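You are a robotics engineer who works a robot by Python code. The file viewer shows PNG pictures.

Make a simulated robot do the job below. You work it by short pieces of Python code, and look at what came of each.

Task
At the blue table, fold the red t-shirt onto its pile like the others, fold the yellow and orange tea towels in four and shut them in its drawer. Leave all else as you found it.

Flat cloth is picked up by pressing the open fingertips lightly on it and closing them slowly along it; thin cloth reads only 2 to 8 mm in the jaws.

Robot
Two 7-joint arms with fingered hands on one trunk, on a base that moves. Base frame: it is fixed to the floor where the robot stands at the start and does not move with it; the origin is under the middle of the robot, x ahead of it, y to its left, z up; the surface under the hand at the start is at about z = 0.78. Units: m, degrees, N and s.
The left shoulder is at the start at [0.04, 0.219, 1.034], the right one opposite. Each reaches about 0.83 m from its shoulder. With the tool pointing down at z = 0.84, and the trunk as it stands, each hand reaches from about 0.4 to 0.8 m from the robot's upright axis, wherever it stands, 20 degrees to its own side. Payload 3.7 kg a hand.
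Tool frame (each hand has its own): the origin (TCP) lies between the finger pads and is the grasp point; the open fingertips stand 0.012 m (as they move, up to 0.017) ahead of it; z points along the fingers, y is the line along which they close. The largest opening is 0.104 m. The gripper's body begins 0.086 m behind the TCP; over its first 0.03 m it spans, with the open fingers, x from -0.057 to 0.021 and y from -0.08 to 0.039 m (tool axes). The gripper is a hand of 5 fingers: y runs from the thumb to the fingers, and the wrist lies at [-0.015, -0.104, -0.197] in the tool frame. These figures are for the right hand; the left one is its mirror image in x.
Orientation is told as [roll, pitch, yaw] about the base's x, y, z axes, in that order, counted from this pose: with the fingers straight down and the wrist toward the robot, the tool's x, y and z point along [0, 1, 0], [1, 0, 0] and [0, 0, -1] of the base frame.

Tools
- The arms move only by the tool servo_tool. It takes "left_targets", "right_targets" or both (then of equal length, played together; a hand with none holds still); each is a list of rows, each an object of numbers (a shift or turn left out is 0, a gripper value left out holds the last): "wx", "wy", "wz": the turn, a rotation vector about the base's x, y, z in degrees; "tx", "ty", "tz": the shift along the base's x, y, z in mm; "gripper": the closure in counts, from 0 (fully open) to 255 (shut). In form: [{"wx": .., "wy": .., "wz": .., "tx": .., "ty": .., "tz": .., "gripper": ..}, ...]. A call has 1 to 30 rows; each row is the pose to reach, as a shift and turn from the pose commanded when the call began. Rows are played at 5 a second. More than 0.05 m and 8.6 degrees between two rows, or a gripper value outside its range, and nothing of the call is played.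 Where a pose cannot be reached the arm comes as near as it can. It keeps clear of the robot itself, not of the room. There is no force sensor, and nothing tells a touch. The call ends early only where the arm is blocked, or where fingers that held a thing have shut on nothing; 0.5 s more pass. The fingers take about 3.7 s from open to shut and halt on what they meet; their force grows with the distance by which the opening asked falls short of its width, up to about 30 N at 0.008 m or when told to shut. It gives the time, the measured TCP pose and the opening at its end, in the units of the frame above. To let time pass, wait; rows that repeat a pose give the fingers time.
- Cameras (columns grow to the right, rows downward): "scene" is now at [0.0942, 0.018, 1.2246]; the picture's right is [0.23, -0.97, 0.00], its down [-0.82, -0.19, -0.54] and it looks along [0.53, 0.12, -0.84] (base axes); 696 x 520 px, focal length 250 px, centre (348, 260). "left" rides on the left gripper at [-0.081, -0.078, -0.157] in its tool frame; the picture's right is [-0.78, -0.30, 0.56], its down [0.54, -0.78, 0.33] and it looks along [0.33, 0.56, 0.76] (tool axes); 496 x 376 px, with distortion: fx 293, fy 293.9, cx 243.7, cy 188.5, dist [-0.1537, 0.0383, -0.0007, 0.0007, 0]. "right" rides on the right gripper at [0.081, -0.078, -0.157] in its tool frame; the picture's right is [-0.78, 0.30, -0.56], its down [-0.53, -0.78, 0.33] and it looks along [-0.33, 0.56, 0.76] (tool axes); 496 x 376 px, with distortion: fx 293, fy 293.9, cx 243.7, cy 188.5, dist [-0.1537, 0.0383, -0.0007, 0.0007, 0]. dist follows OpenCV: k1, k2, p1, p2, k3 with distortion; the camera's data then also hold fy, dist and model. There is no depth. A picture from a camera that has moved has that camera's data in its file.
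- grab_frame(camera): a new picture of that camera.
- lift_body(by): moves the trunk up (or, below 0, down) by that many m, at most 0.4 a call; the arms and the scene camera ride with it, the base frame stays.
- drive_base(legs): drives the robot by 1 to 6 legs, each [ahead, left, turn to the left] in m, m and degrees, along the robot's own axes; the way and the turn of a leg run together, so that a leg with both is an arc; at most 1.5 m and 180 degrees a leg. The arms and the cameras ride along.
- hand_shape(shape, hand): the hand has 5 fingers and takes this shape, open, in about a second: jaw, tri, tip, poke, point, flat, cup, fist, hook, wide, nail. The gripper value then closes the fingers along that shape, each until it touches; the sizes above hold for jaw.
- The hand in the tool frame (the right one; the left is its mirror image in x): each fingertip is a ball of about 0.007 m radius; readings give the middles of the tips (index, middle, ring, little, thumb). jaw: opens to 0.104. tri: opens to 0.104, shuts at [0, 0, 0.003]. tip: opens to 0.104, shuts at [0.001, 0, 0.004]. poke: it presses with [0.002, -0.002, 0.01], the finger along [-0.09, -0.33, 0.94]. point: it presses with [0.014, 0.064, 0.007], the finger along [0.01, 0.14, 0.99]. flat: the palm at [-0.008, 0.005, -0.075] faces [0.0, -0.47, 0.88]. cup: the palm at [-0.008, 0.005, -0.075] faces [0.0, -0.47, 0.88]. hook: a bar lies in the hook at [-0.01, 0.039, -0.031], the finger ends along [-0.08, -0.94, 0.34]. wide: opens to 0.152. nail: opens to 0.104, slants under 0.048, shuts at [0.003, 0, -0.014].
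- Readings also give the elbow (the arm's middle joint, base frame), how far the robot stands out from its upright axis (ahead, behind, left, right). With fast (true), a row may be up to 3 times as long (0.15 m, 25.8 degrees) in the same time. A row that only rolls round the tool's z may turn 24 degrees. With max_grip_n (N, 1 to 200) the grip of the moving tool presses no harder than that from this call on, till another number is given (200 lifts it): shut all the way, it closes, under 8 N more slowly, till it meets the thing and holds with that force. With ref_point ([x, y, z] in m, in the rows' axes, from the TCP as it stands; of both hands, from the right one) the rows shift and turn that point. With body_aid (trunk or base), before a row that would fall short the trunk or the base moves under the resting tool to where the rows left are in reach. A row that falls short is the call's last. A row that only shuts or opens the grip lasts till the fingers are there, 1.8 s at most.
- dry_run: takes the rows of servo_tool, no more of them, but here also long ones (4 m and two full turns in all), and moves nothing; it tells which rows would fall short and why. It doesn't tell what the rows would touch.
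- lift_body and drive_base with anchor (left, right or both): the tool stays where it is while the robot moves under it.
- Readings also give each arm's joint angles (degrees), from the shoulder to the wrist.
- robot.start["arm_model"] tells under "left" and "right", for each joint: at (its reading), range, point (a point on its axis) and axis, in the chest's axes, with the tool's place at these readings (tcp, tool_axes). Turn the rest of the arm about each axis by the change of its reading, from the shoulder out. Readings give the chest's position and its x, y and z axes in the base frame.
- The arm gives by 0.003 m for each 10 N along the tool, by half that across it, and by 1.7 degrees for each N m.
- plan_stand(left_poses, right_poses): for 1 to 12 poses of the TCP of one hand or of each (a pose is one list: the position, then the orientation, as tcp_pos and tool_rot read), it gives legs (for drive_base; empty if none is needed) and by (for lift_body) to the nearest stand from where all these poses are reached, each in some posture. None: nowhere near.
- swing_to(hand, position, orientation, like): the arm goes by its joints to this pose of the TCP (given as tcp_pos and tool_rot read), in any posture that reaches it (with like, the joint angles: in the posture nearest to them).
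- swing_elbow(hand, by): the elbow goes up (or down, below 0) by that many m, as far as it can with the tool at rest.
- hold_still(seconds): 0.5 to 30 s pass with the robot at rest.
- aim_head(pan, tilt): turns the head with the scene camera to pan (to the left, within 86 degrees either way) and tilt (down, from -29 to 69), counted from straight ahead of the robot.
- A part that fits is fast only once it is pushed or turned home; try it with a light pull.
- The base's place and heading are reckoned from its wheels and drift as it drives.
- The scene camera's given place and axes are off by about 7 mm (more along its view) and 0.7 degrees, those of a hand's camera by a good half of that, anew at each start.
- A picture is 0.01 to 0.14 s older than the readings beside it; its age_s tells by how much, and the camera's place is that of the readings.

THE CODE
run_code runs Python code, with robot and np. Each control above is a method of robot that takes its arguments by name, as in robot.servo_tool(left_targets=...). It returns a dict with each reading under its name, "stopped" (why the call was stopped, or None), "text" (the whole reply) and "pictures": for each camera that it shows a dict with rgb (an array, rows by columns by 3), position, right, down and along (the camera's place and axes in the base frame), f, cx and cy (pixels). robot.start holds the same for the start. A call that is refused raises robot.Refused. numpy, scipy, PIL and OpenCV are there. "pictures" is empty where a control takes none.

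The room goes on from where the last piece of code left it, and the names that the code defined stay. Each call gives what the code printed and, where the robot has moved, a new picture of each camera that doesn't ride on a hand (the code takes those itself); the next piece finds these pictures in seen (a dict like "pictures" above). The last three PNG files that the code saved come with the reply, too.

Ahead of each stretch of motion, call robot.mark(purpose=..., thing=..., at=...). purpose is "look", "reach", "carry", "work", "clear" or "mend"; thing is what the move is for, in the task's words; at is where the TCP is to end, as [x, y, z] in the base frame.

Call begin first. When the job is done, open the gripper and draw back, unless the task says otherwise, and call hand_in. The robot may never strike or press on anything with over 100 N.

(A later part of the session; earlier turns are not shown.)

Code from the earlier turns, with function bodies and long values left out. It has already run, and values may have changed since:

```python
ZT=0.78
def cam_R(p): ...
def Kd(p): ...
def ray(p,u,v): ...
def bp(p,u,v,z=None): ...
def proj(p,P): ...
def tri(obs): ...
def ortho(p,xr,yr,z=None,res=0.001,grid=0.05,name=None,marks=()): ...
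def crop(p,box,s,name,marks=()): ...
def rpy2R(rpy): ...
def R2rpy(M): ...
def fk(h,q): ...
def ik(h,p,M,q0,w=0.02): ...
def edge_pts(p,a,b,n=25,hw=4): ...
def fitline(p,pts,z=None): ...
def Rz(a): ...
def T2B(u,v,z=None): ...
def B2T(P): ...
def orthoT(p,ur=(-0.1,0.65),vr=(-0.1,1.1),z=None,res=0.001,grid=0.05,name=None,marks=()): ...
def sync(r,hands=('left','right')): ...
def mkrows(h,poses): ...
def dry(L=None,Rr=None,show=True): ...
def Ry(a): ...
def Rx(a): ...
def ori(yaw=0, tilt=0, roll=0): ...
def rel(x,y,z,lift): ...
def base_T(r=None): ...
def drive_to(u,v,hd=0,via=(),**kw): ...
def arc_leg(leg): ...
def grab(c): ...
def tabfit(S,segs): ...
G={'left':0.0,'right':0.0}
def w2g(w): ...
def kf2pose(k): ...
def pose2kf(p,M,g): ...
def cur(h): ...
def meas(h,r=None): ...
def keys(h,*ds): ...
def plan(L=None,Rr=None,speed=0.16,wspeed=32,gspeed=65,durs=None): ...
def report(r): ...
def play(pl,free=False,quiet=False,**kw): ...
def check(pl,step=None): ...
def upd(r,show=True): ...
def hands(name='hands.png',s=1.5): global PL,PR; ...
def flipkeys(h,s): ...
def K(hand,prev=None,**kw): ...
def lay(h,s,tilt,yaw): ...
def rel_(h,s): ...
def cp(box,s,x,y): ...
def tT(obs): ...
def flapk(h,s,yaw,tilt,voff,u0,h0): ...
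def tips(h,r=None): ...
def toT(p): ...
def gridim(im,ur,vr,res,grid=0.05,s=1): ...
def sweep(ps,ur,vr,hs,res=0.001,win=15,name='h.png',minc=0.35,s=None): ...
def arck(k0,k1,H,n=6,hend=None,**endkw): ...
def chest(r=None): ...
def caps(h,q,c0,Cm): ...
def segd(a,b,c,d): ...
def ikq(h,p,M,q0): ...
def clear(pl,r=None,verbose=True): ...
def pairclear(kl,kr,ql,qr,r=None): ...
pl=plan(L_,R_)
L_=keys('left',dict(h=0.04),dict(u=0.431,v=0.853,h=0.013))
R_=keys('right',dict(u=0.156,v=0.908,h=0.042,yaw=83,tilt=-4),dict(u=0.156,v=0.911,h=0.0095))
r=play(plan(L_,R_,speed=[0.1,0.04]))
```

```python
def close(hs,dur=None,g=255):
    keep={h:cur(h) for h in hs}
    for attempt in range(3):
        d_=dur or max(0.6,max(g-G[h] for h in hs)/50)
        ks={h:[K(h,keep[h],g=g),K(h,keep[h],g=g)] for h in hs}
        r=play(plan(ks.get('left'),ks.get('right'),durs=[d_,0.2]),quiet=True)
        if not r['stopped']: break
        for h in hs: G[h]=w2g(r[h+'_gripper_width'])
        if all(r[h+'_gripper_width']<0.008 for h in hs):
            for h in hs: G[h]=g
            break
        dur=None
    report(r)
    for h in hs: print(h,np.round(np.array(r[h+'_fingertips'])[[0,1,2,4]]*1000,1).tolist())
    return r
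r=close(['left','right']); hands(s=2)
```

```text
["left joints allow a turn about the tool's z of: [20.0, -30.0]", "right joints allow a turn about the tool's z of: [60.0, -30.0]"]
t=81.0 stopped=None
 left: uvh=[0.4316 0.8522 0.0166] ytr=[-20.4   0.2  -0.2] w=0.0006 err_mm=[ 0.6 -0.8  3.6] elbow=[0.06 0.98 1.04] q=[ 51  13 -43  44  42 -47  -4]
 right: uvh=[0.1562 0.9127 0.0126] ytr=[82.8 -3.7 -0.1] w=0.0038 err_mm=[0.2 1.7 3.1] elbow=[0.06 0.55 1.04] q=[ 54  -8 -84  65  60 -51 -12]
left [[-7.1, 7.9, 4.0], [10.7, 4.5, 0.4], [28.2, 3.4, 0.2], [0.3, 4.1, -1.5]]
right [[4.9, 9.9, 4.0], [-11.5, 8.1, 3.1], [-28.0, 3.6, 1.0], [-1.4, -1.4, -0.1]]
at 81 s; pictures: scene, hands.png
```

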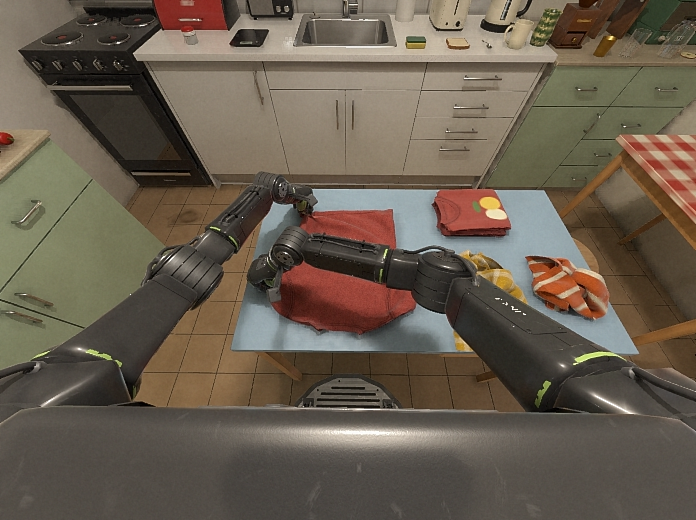

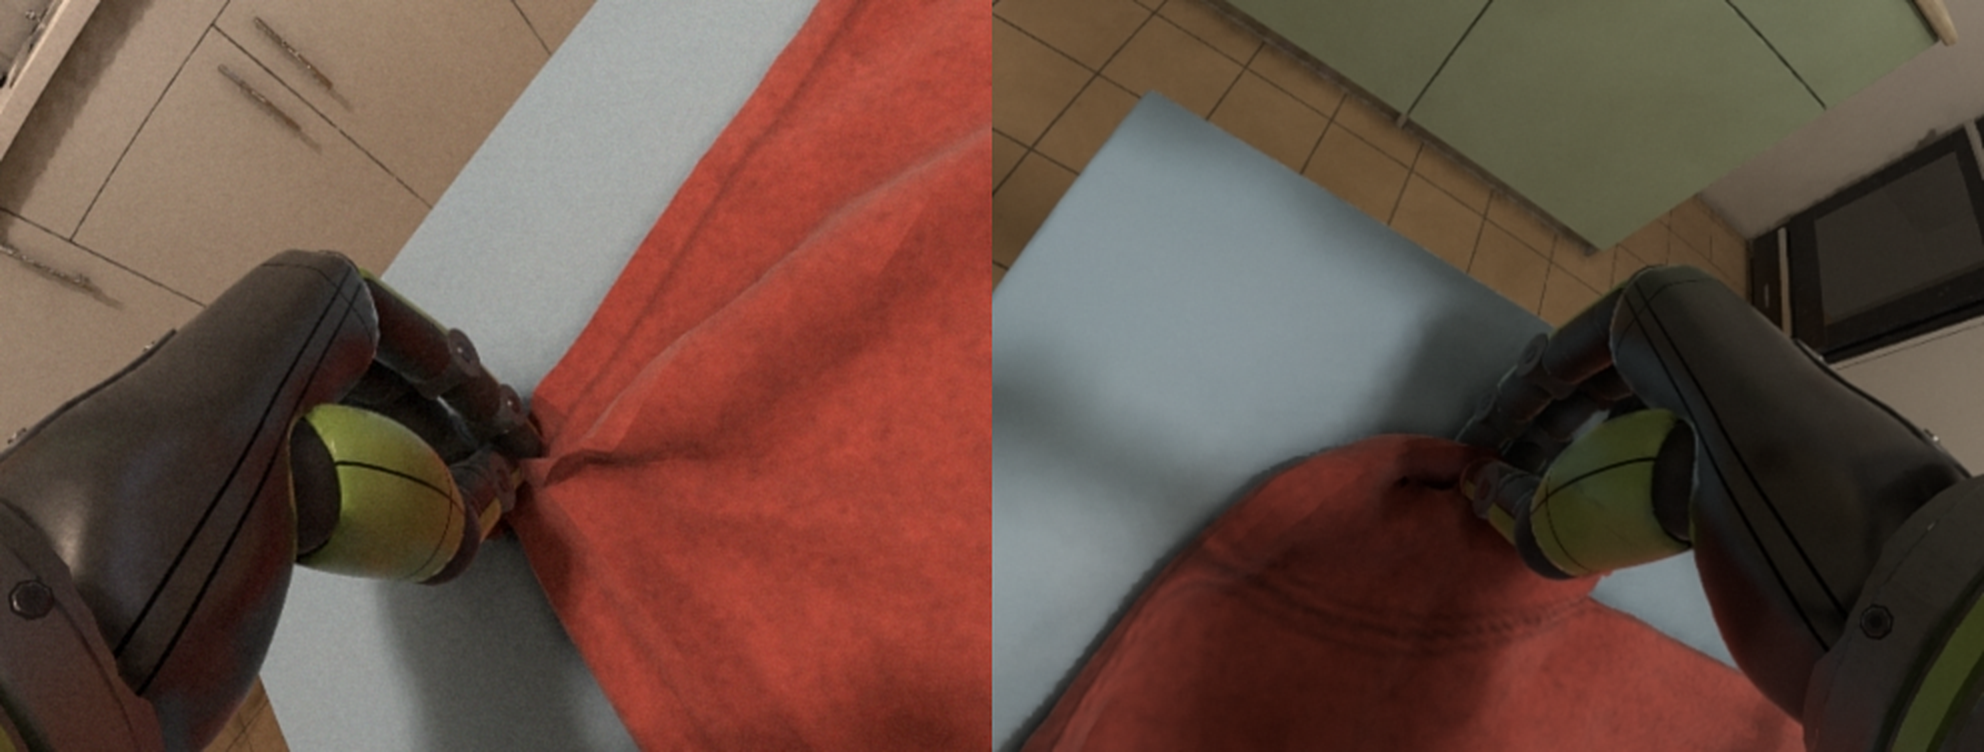

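```python
robot.mark(purpose='work',thing='red t-shirt (fold the left side in)',at=list(T2B(0.148,0.65,0.806)))
L_=keys('left',dict(h=0.035,v=0.851,u=0.433),dict(h=0.062,v=0.832,u=0.435),dict(h=0.075,v=0.805,u=0.436,yaw=-15))
R_=keys('right',dict(h=0.05,v=0.908,tilt=0),dict(h=0.105,v=0.872,u=0.152,tilt=4),dict(h=0.135,v=0.81,u=0.148,tilt=10))
pl=plan(L_,R_,speed=0.08); clear(pl)
r=play(pl,free=True); hands(s=2)
S=grab('scene'); crop(S,(255,175,435,345),6,'c3.png')
```

```text
arm-arm (np.float64(0.012), (3, 'Lfore', 'Rpalm')) table (np.float64(0.06), (0, 'Lpalm')) ikerr 0.0003
["left joints allow a turn about the tool's z of: [40.0, -60.0]", "right joints allow a turn about the tool's z of: [100.0, -170.0]"]
t=84.0 stopped=None
 left: uvh=[0.4359 0.8044 0.0752] ytr=[-14.8  -0.2   0.1] w=0.0000 err_mm=[-0.1 -0.6  0.2] elbow=[0.07 0.96 1.05] q=[ 54  10 -45  53  32 -58  14]
 right: uvh=[0.1479 0.8104 0.1348] ytr=[83.1  9.9  0.1] w=0.0035 err_mm=[-0.1  0.4 -0.2] elbow=[0.07 0.39 1.06] q=[ 57  21 -77 104  65 -51  -6]
at 84 s; pictures: scene, hands.png, c3.png
```

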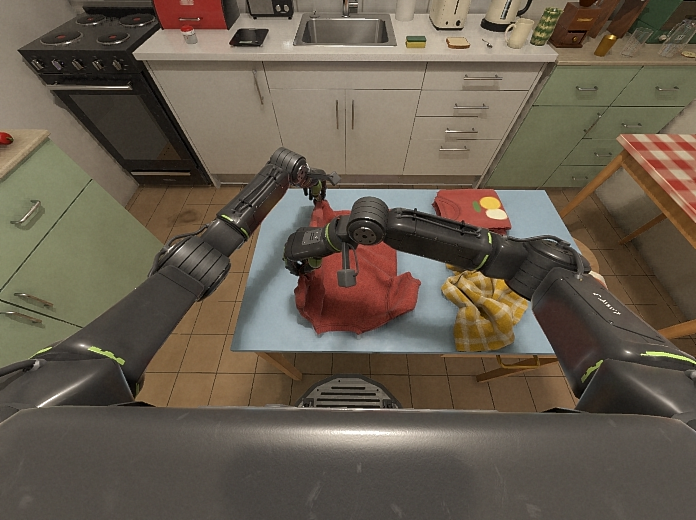

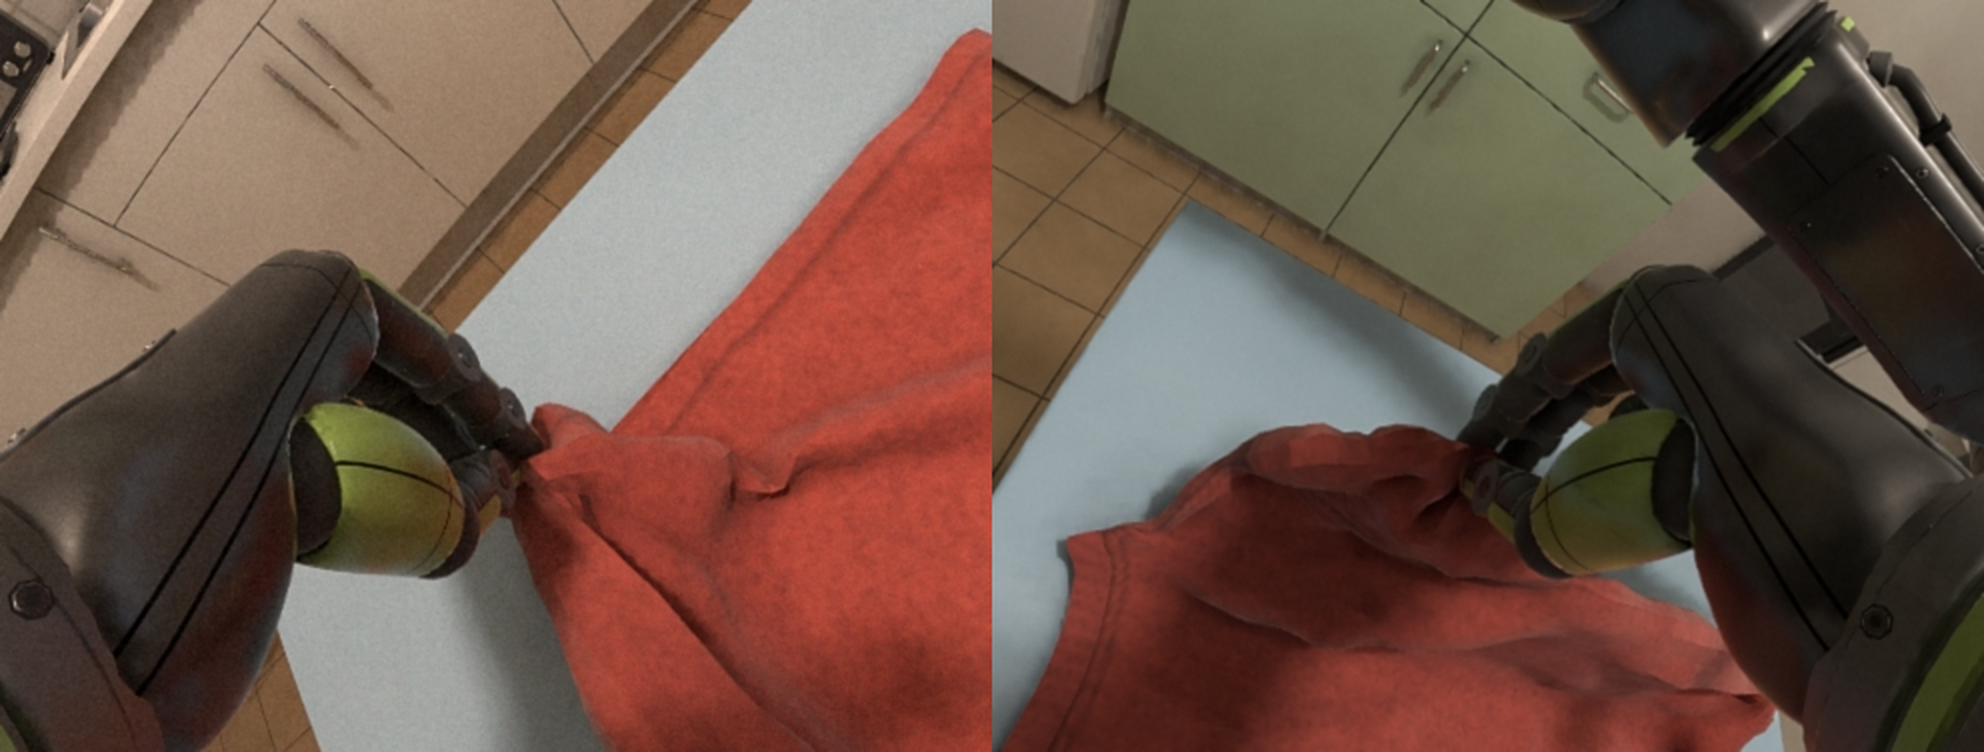

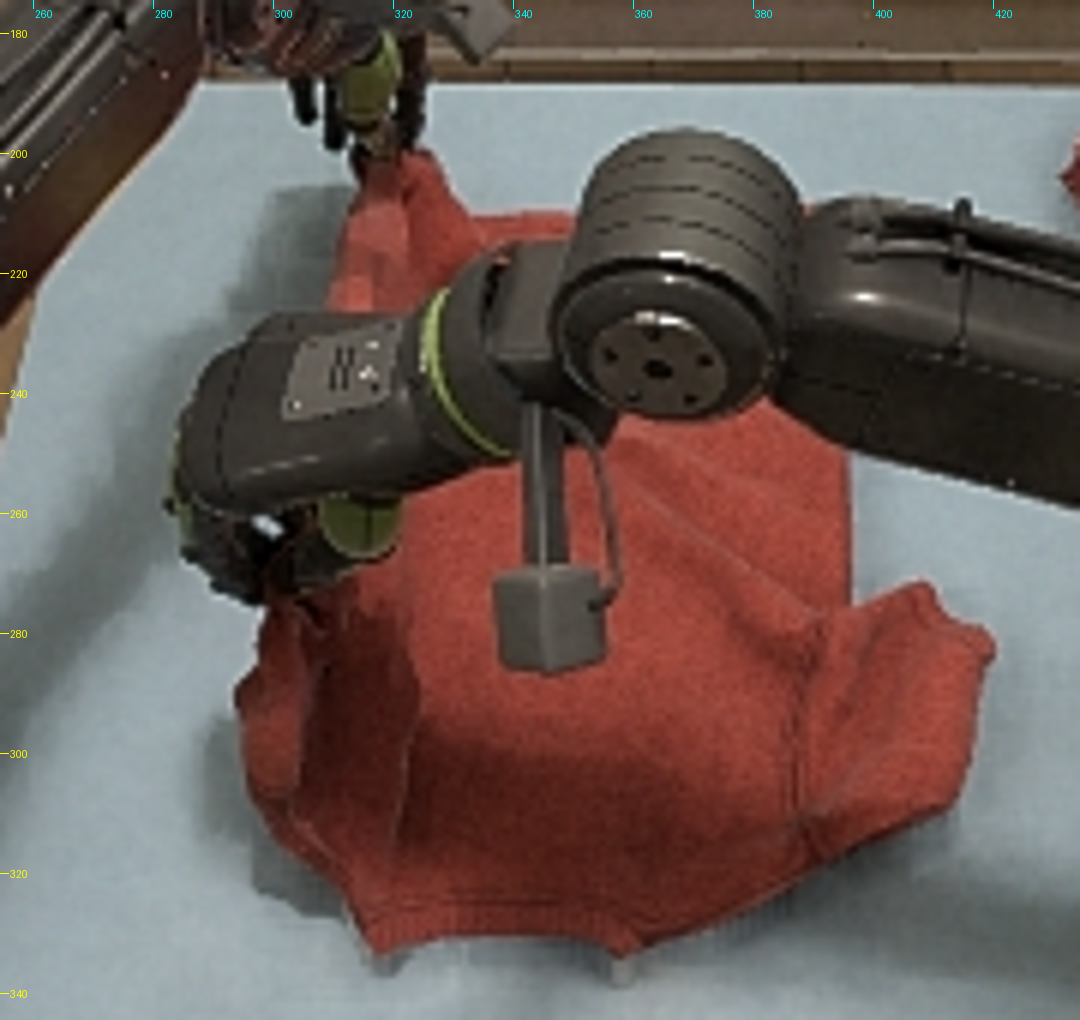

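```python
L_=keys('left',dict(h=0.066,v=0.775,u=0.438,yaw=-12),dict(h=0.046,v=0.752,u=0.44,yaw=-10),dict(h=0.028,v=0.742,u=0.442,yaw=-10))
R_=keys('right',dict(h=0.12,v=0.745,u=0.147,tilt=18),dict(h=0.075,v=0.695,tilt=26),dict(h=0.032,v=0.668,tilt=30,yaw=80))
pl=plan(L_,R_,speed=0.08); clear(pl)
if check(pl):
    r=play(pl,free=True); hands(s=2)
    S=grab('scene'); orthoT(S,(-0.05,0.55),(0.45,1.0),z=ZT+0.01,res=0.0007,name='o.png')
```

```text
arm-arm (np.float64(0.032), (0, 'Lfore', 'Rfingers')) table (np.float64(0.058), (11, 'Rpalm')) ikerr 0.0003
12 rows (step 1 ): ['every row is in reach']
["left joints allow a turn about the tool's z of: [20.0, -30.0]", "right joints allow a turn about the tool's z of: [20.0, -250.0]"]
t=87.6 stopped=None
 left: uvh=[0.4418 0.7418 0.0286] ytr=[-9.8 -0.2  0. ] w=0.0000 err_mm=[-0.2 -0.2  0.6] elbow=[0.08 0.9  1.07] q=[ 58  -2 -51  34  26 -47  24]
 right: uvh=[0.1469 0.6689 0.032 ] ytr=[79.8 30.2  0. ] w=0.0035 err_mm=[-0.1  0.9  0. ] elbow=[-0.07  0.28  1.01] q=[ 27  43 -60  98 112 -32 -77]
at 88 s; pictures: scene, hands.png, o.png
```

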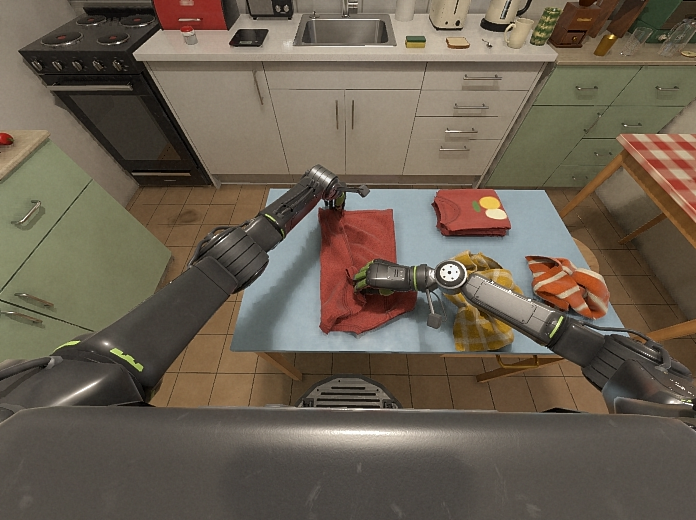

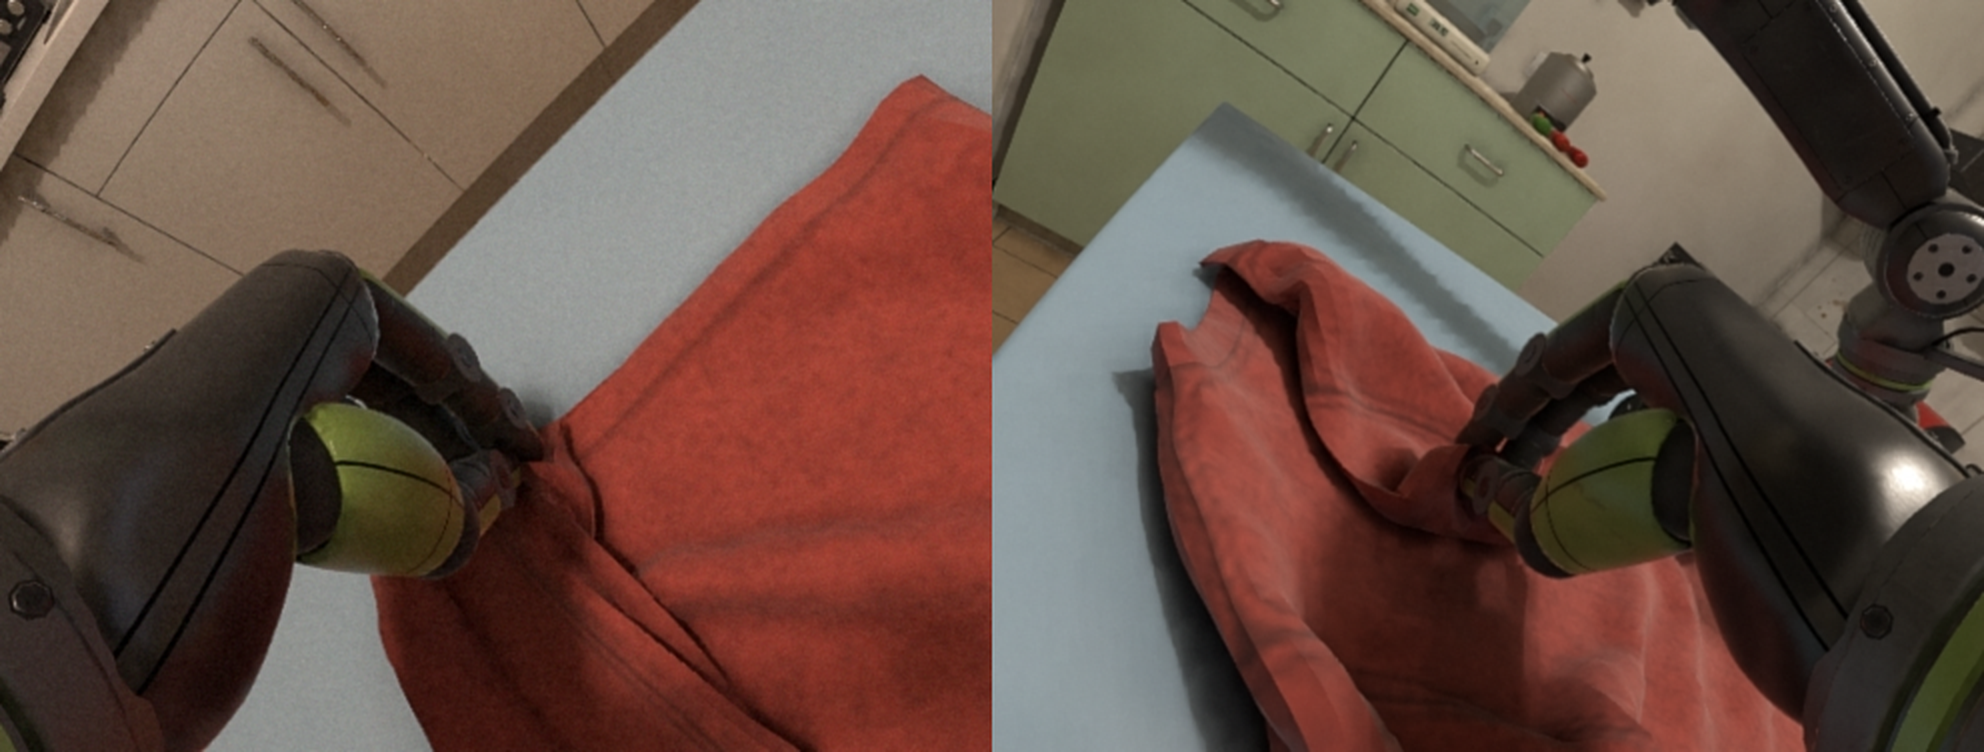

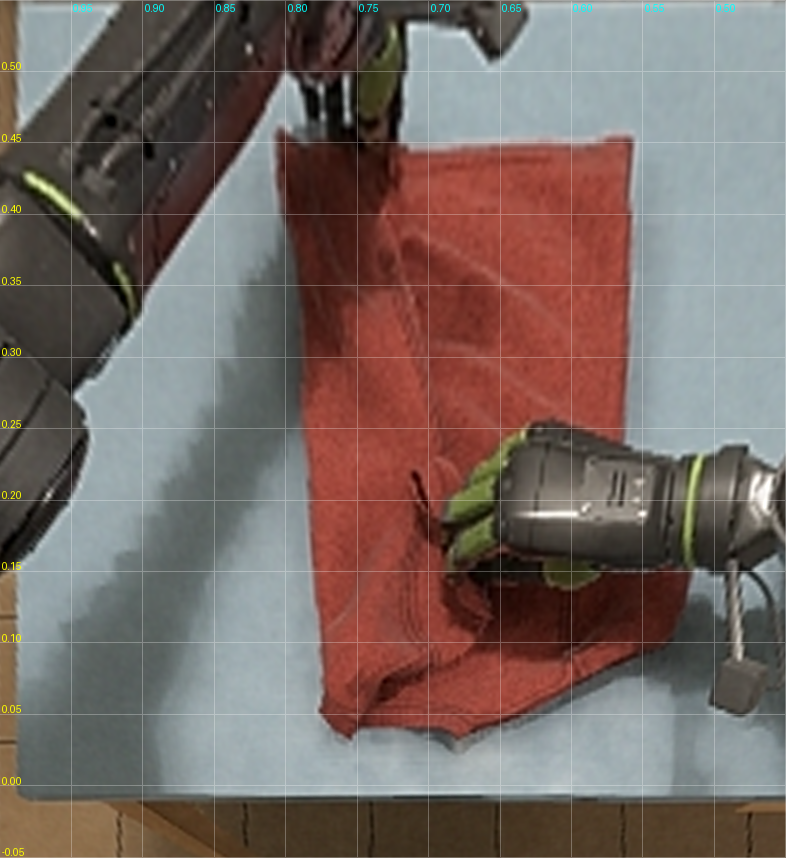

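```python
R_=keys('right',dict(h=0.07,v=0.705,tilt=24,u=0.145),dict(h=0.065,v=0.735,tilt=20),dict(h=0.04,v=0.728,tilt=22))
pl=plan(None,R_,speed=0.06); clear(pl)
if check(pl):
    r=play(pl,free=True); hands(s=2)
    S=grab('scene'); orthoT(S,(-0.05,0.55),(0.45,1.0),z=ZT+0.01,res=0.0007,name='o.png')
```

```text
arm-arm (np.float64(0.075), (6, 'Lfore', 'Rfingers')) table (np.float64(0.065), (0, 'Rpalm')) ikerr 0.0
10 rows (step 1 ): ['every row is in reach']
["right joints allow a turn about the tool's z of: [0.0, -250.0]"]
t=90.0 stopped=None
 left: uvh=[0.442  0.7421 0.0284] ytr=[-9.7 -0.2  0. ] w=0.0000 err_mm=[ 0.1  0.3 -0.2] elbow=[0.08 0.9  1.06] q=[ 58  -2 -51  34  26 -47  24]
 right: uvh=[0.1455 0.7276 0.0403] ytr=[79.9 21.9 -0.1] w=0.0035 err_mm=[ 0.5 -0.4  0.3] elbow=[-0.01  0.31  1.03] q=[ 43  37 -79 101  82 -25 -38]
at 90 s; pictures: scene, hands.png, o.png
```

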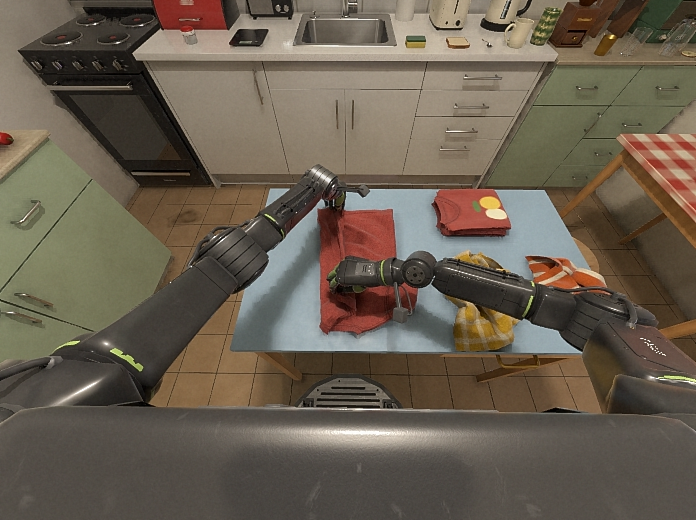

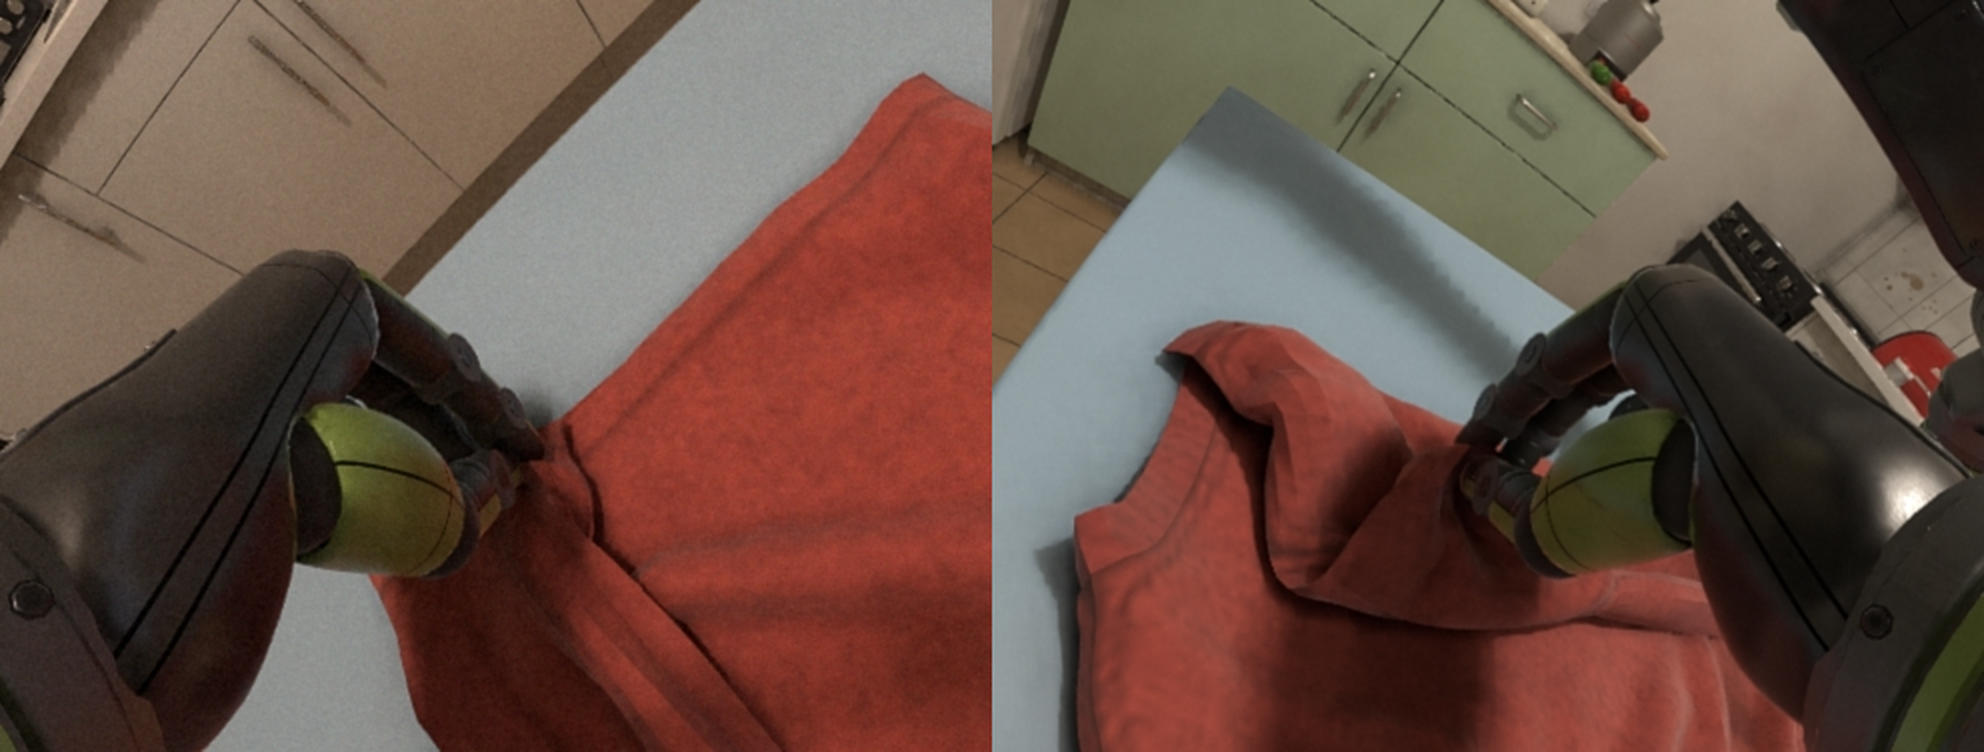

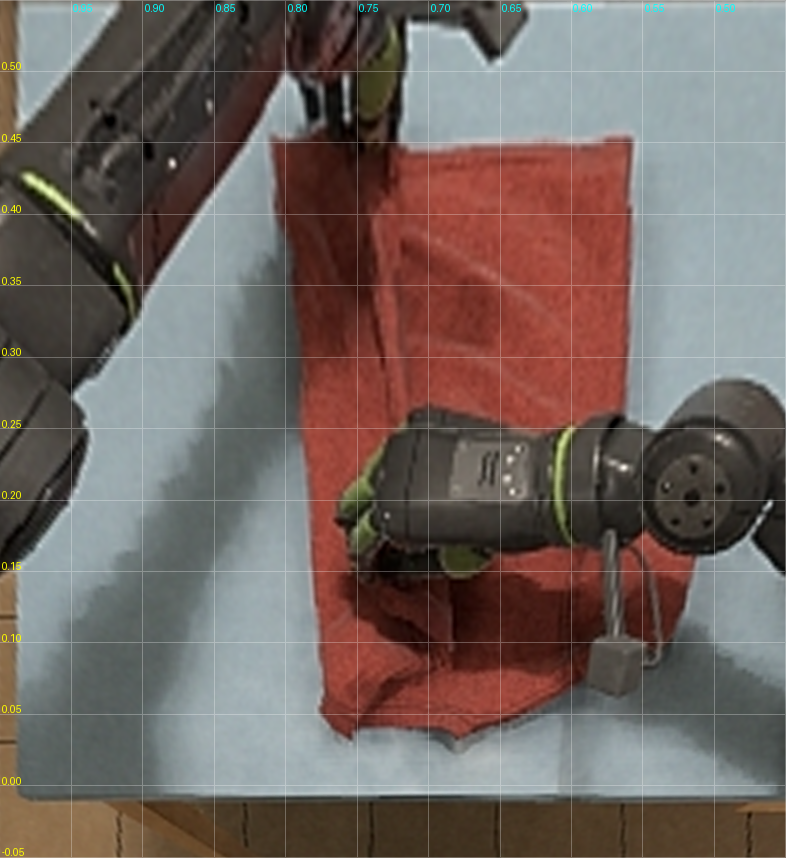

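```python
robot.mark(purpose='mend',thing='red t-shirt (left fold too deep at the collar)',at=list(T2B(0.148,0.725,0.81)))
L_=keys('left',dict(h=0.06,v=0.765,u=0.44),dict(h=0.072,v=0.805,u=0.438,yaw=-15),dict(h=0.058,v=0.835,u=0.436,yaw=-20))
R_=keys('right',dict(h=0.10,v=0.755,tilt=14,u=0.147),dict(h=0.12,v=0.82,tilt=4),dict(h=0.07,v=0.878,tilt=-2,u=0.15))
pl=plan(L_,R_,speed=0.08); c=clear(pl)
if check(pl) and c[0]>0.005:
    r=play(pl,free=True); hands(s=2)
    S=grab('scene'); orthoT(S,(-0.05,0.55),(0.45,1.0),z=ZT+0.01,res=0.0007,name='o.png')
```

```text
arm-arm (np.float64(0.023), (9, 'Lfore', 'Rfingers')) table (np.float64(0.074), (0, 'Lpalm')) ikerr 0.0002
14 rows (step 1 ): ['every row is in reach']
["left joints allow a turn about the tool's z of: [30.0, -60.0]", "right joints allow a turn about the tool's z of: [80.0, -60.0]"]
t=93.9 stopped=None
 left: uvh=[0.4361 0.8349 0.0582] ytr=[-19.8  -0.4  -0.2] w=0.0000 err_mm=[ 0.1 -0.1  0.2] elbow=[0.07 0.99 1.06] q=[ 55  14 -49  50  43 -52   4]
 right: uvh=[0.1496 0.8785 0.07  ] ytr=[80.  -1.8 -0.2] w=0.0032 err_mm=[-0.4  0.5  0. ] elbow=[0.08 0.49 1.06] q=[ 58   2 -83  84  57 -56   0]
at 94 s; pictures: scene, hands.png, o.png
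```

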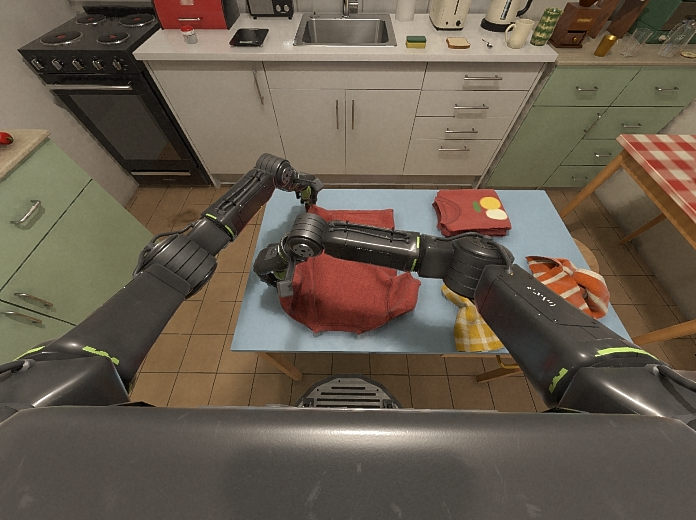

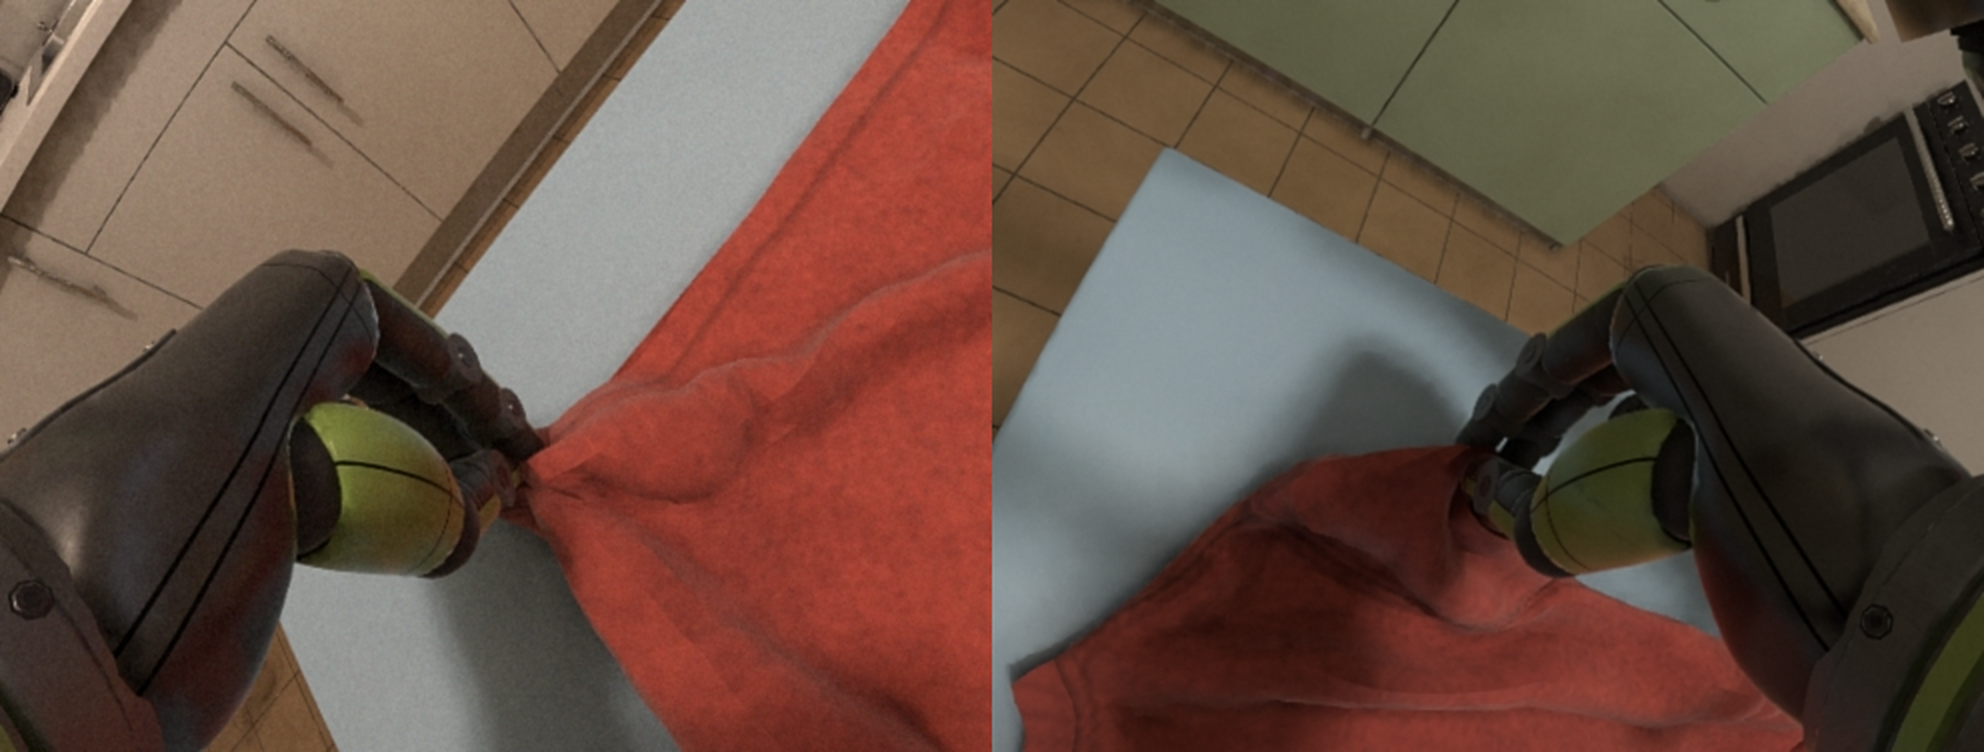

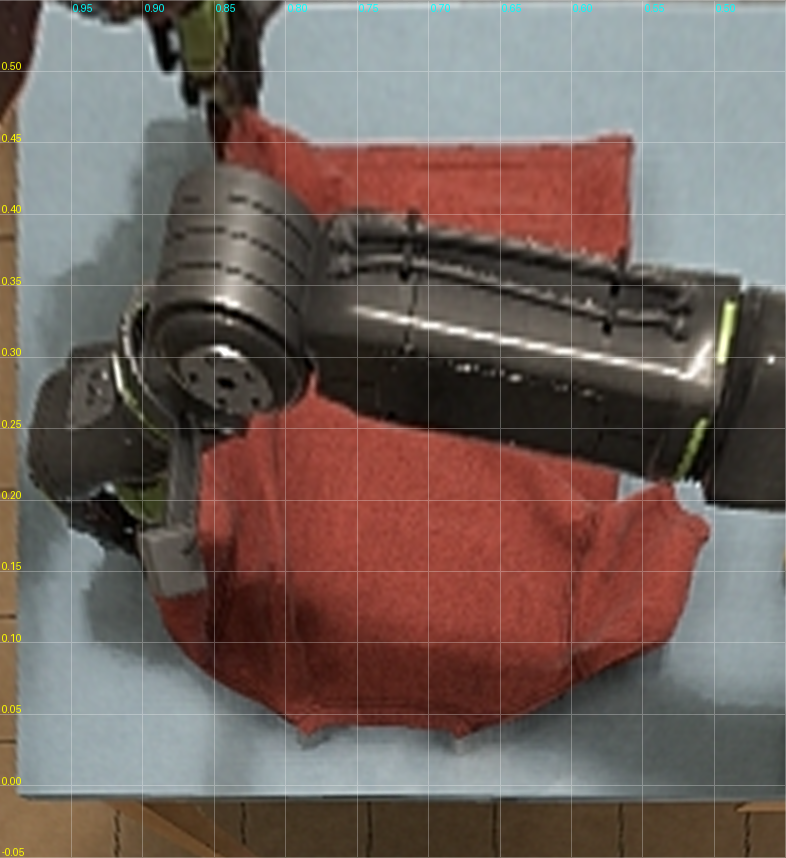

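```python
robot.mark(purpose='work',thing='red t-shirt (fold the left side in)',at=list(T2B(0.148,0.722,0.81)))
print(cur('left').round(3),cur('right').round(3))
L_=keys('left',dict(h=0.07,v=0.805,u=0.438,yaw=-15),dict(h=0.055,v=0.765,u=0.44,yaw=-12),dict(h=0.028,v=0.743,u=0.442,yaw=-10))
R_=keys('right',dict(h=0.095,v=0.825,tilt=6,u=0.148),dict(h=0.075,v=0.76,tilt=18),dict(h=0.034,v=0.72,tilt=26,u=0.147))
pl=plan(L_,R_,speed=0.08); c=clear(pl)
if check(pl) and c[0]>0.005:
    r=play(pl,free=True); hands(s=2)
    S=grab('scene'); orthoT(S,(-0.05,0.55),(0.45,1.0),z=ZT+0.01,res=0.0007,name='o.png')
```

```text
[ 4.36e-01  8.35e-01  5.80e-02 -1.98e+01 -4.00e-01 -2.00e-01  2.55e+02] [ 1.50e-01  8.79e-01  7.00e-02  8.00e+01 -1.80e+00 -2.00e-01  2.55e+02]
arm-arm (np.float64(0.034), (0, 'Lfore', 'Rpalm')) table (np.float64(0.063), (11, 'Rpalm')) ikerr 0.0003
12 rows (step 1 ): ['every row is in reach']
["left joints allow a turn about the tool's z of: [20.0, -30.0]", "right joints allow a turn about the tool's z of: [0.0, -250.0]"]
t=97.5 stopped=None
 left: uvh=[0.4421 0.7438 0.0276] ytr=[-10.5  -0.2   0.2] w=0.0000 err_mm=[ 0.1  0.8 -0.4] elbow=[0.08 0.9  1.07] q=[ 58  -1 -54  34  29 -46  24]
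 right: uvh=[0.1467 0.7196 0.0343] ytr=[79.9 25.8  0.2] w=0.0032 err_mm=[-0.3 -0.4  0.3] elbow=[-0.02  0.3   1.03] q=[ 40  39 -77  99  97 -23 -56]
at 98 s; pictures: scene, hands.png, o.png
```

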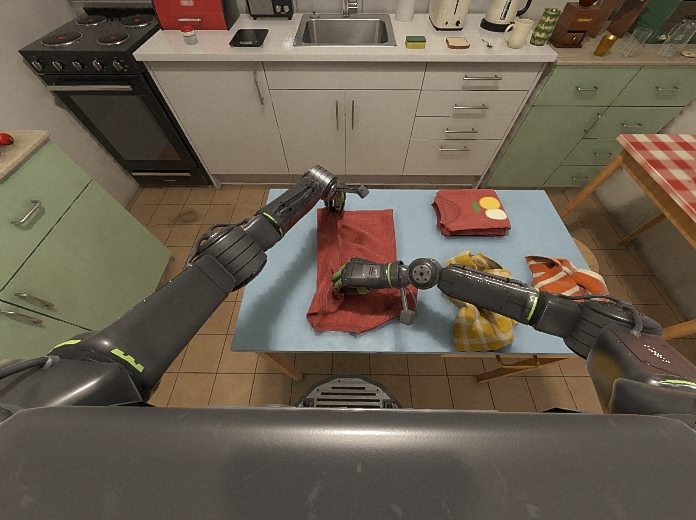

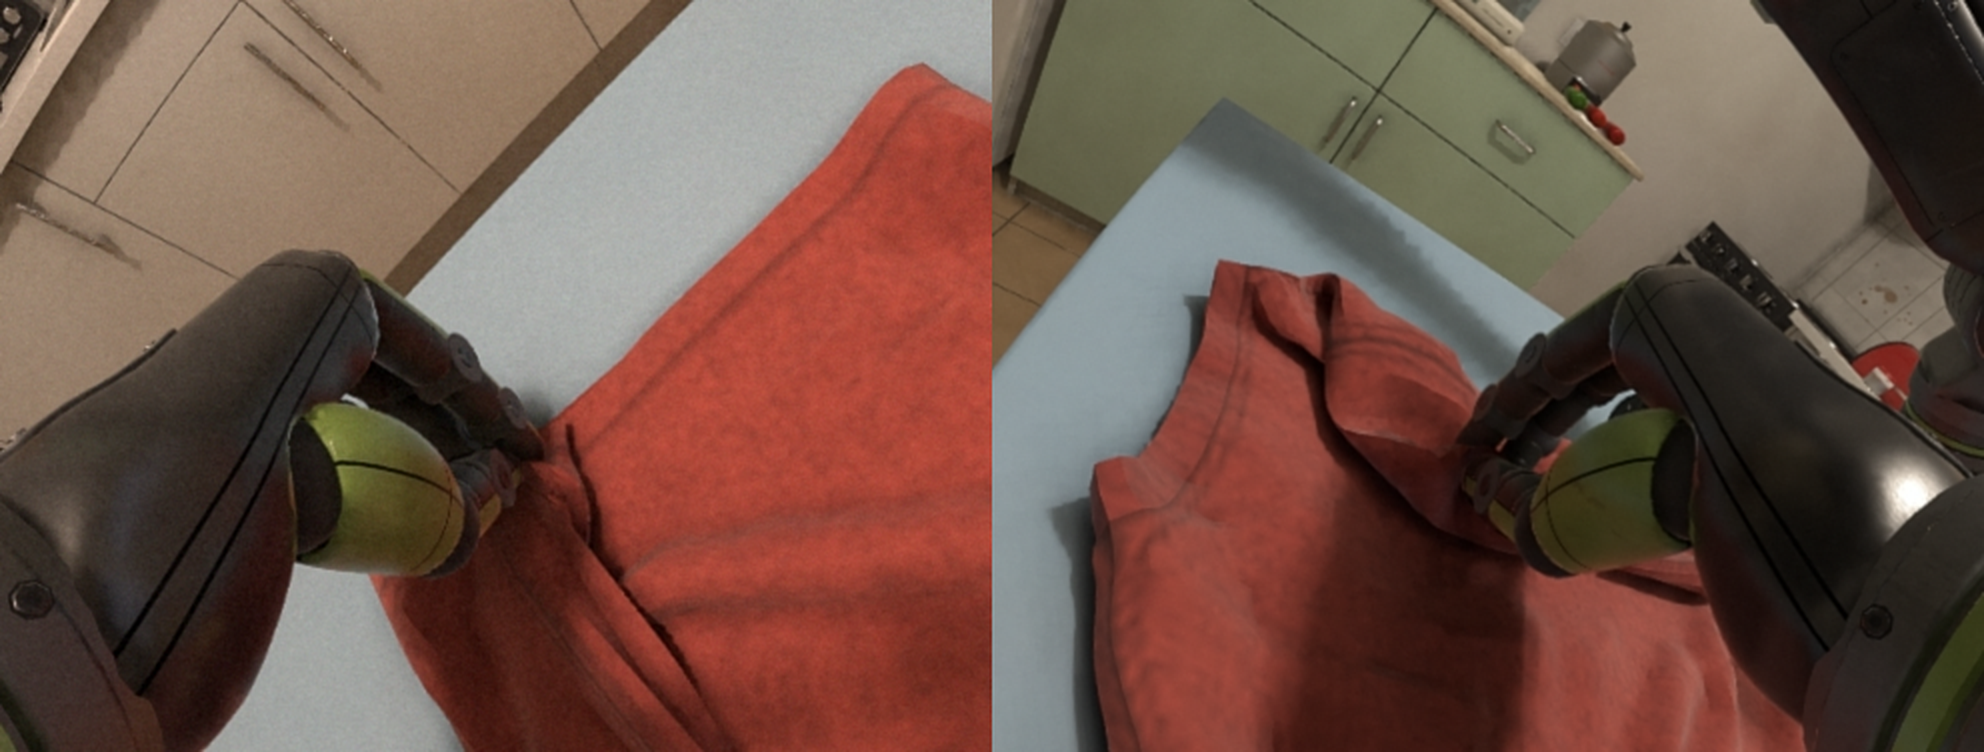

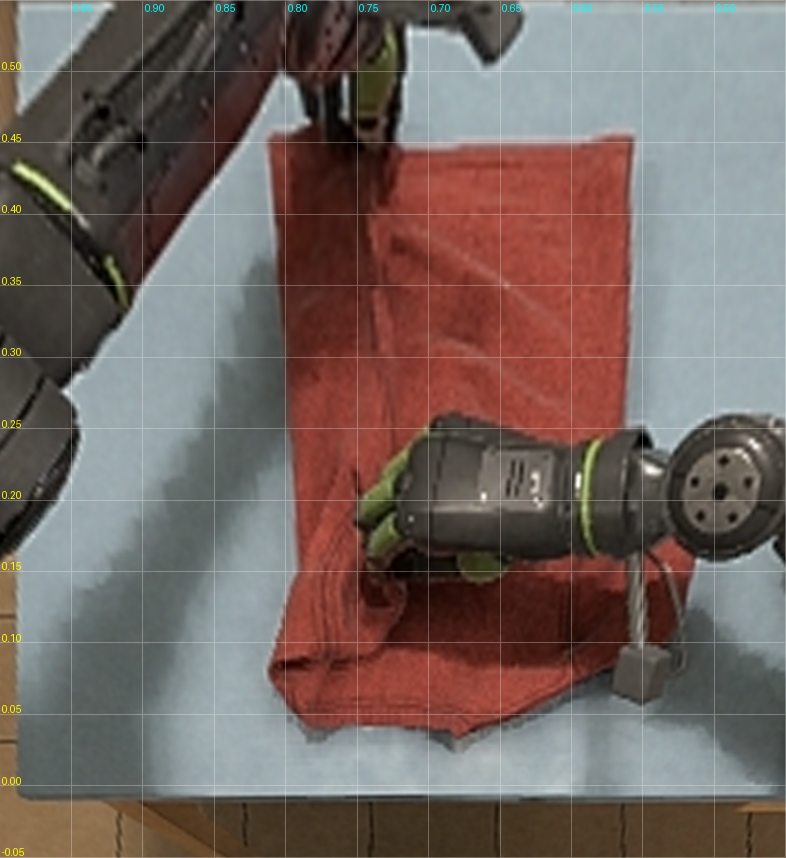

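```python
robot.mark(purpose='clear',thing='red t-shirt',at=list(T2B(0.2,0.92,0.89)))
L_=keys('left',dict(g=w2g(0.026),dh=0.002),dict(g=w2g(0.032),h=0.08,dv=0.005),dict(u=0.25,v=0.90,h=0.11,yaw=-45))
R_=keys('right',dict(g=w2g(0.026),dh=0.004),dict(g=w2g(0.032),h=0.085,dv=-0.015,tilt=18),dict(u=0.27,v=0.50,h=0.13,yaw=40,tilt=0))
pl=plan(L_,R_,speed=[0.05,0.08,0.16]); c=clear(pl)
if check(pl) and c[0]>0.005:
    r=play(pl,free=True); hands(s=2)
    S=grab('scene'); orthoT(S,(-0.05,0.55),(0.45,1.0),z=ZT+0.01,res=0.0007,name='o.png')
```

```text
arm-arm (np.float64(0.086), (10, 'Lcam', 'Rfingers')) table (np.float64(0.064), (0, 'Rpalm')) ikerr 0.0003
16 rows (step 1 ): ['every row is in reach']
["left joints allow a turn about the tool's z of: [170.0, -160.0]", "right joints allow a turn about the tool's z of: [160.0, -170.0]"]
t=102.8 stopped=None
 left: uvh=[0.2496 0.9003 0.1102] ytr=[-44.7  -0.3  -0. ] w=0.0325 err_mm=[-0.4  0.3  0.2] elbow=[-0.05  1.16  1.07] q=[ 39  50 -47 104  64 -60  -6]
 right: uvh=[0.27   0.4995 0.1296] ytr=[39.9  0.1 -0.2] w=0.0299 err_mm=[ 0.  -0.5 -0.4] elbow=[-0.02  0.23  1.14] q=[ 62  57 -75 103  69 -48   7]
at 103 s; pictures: scene, hands.png, o.png
```

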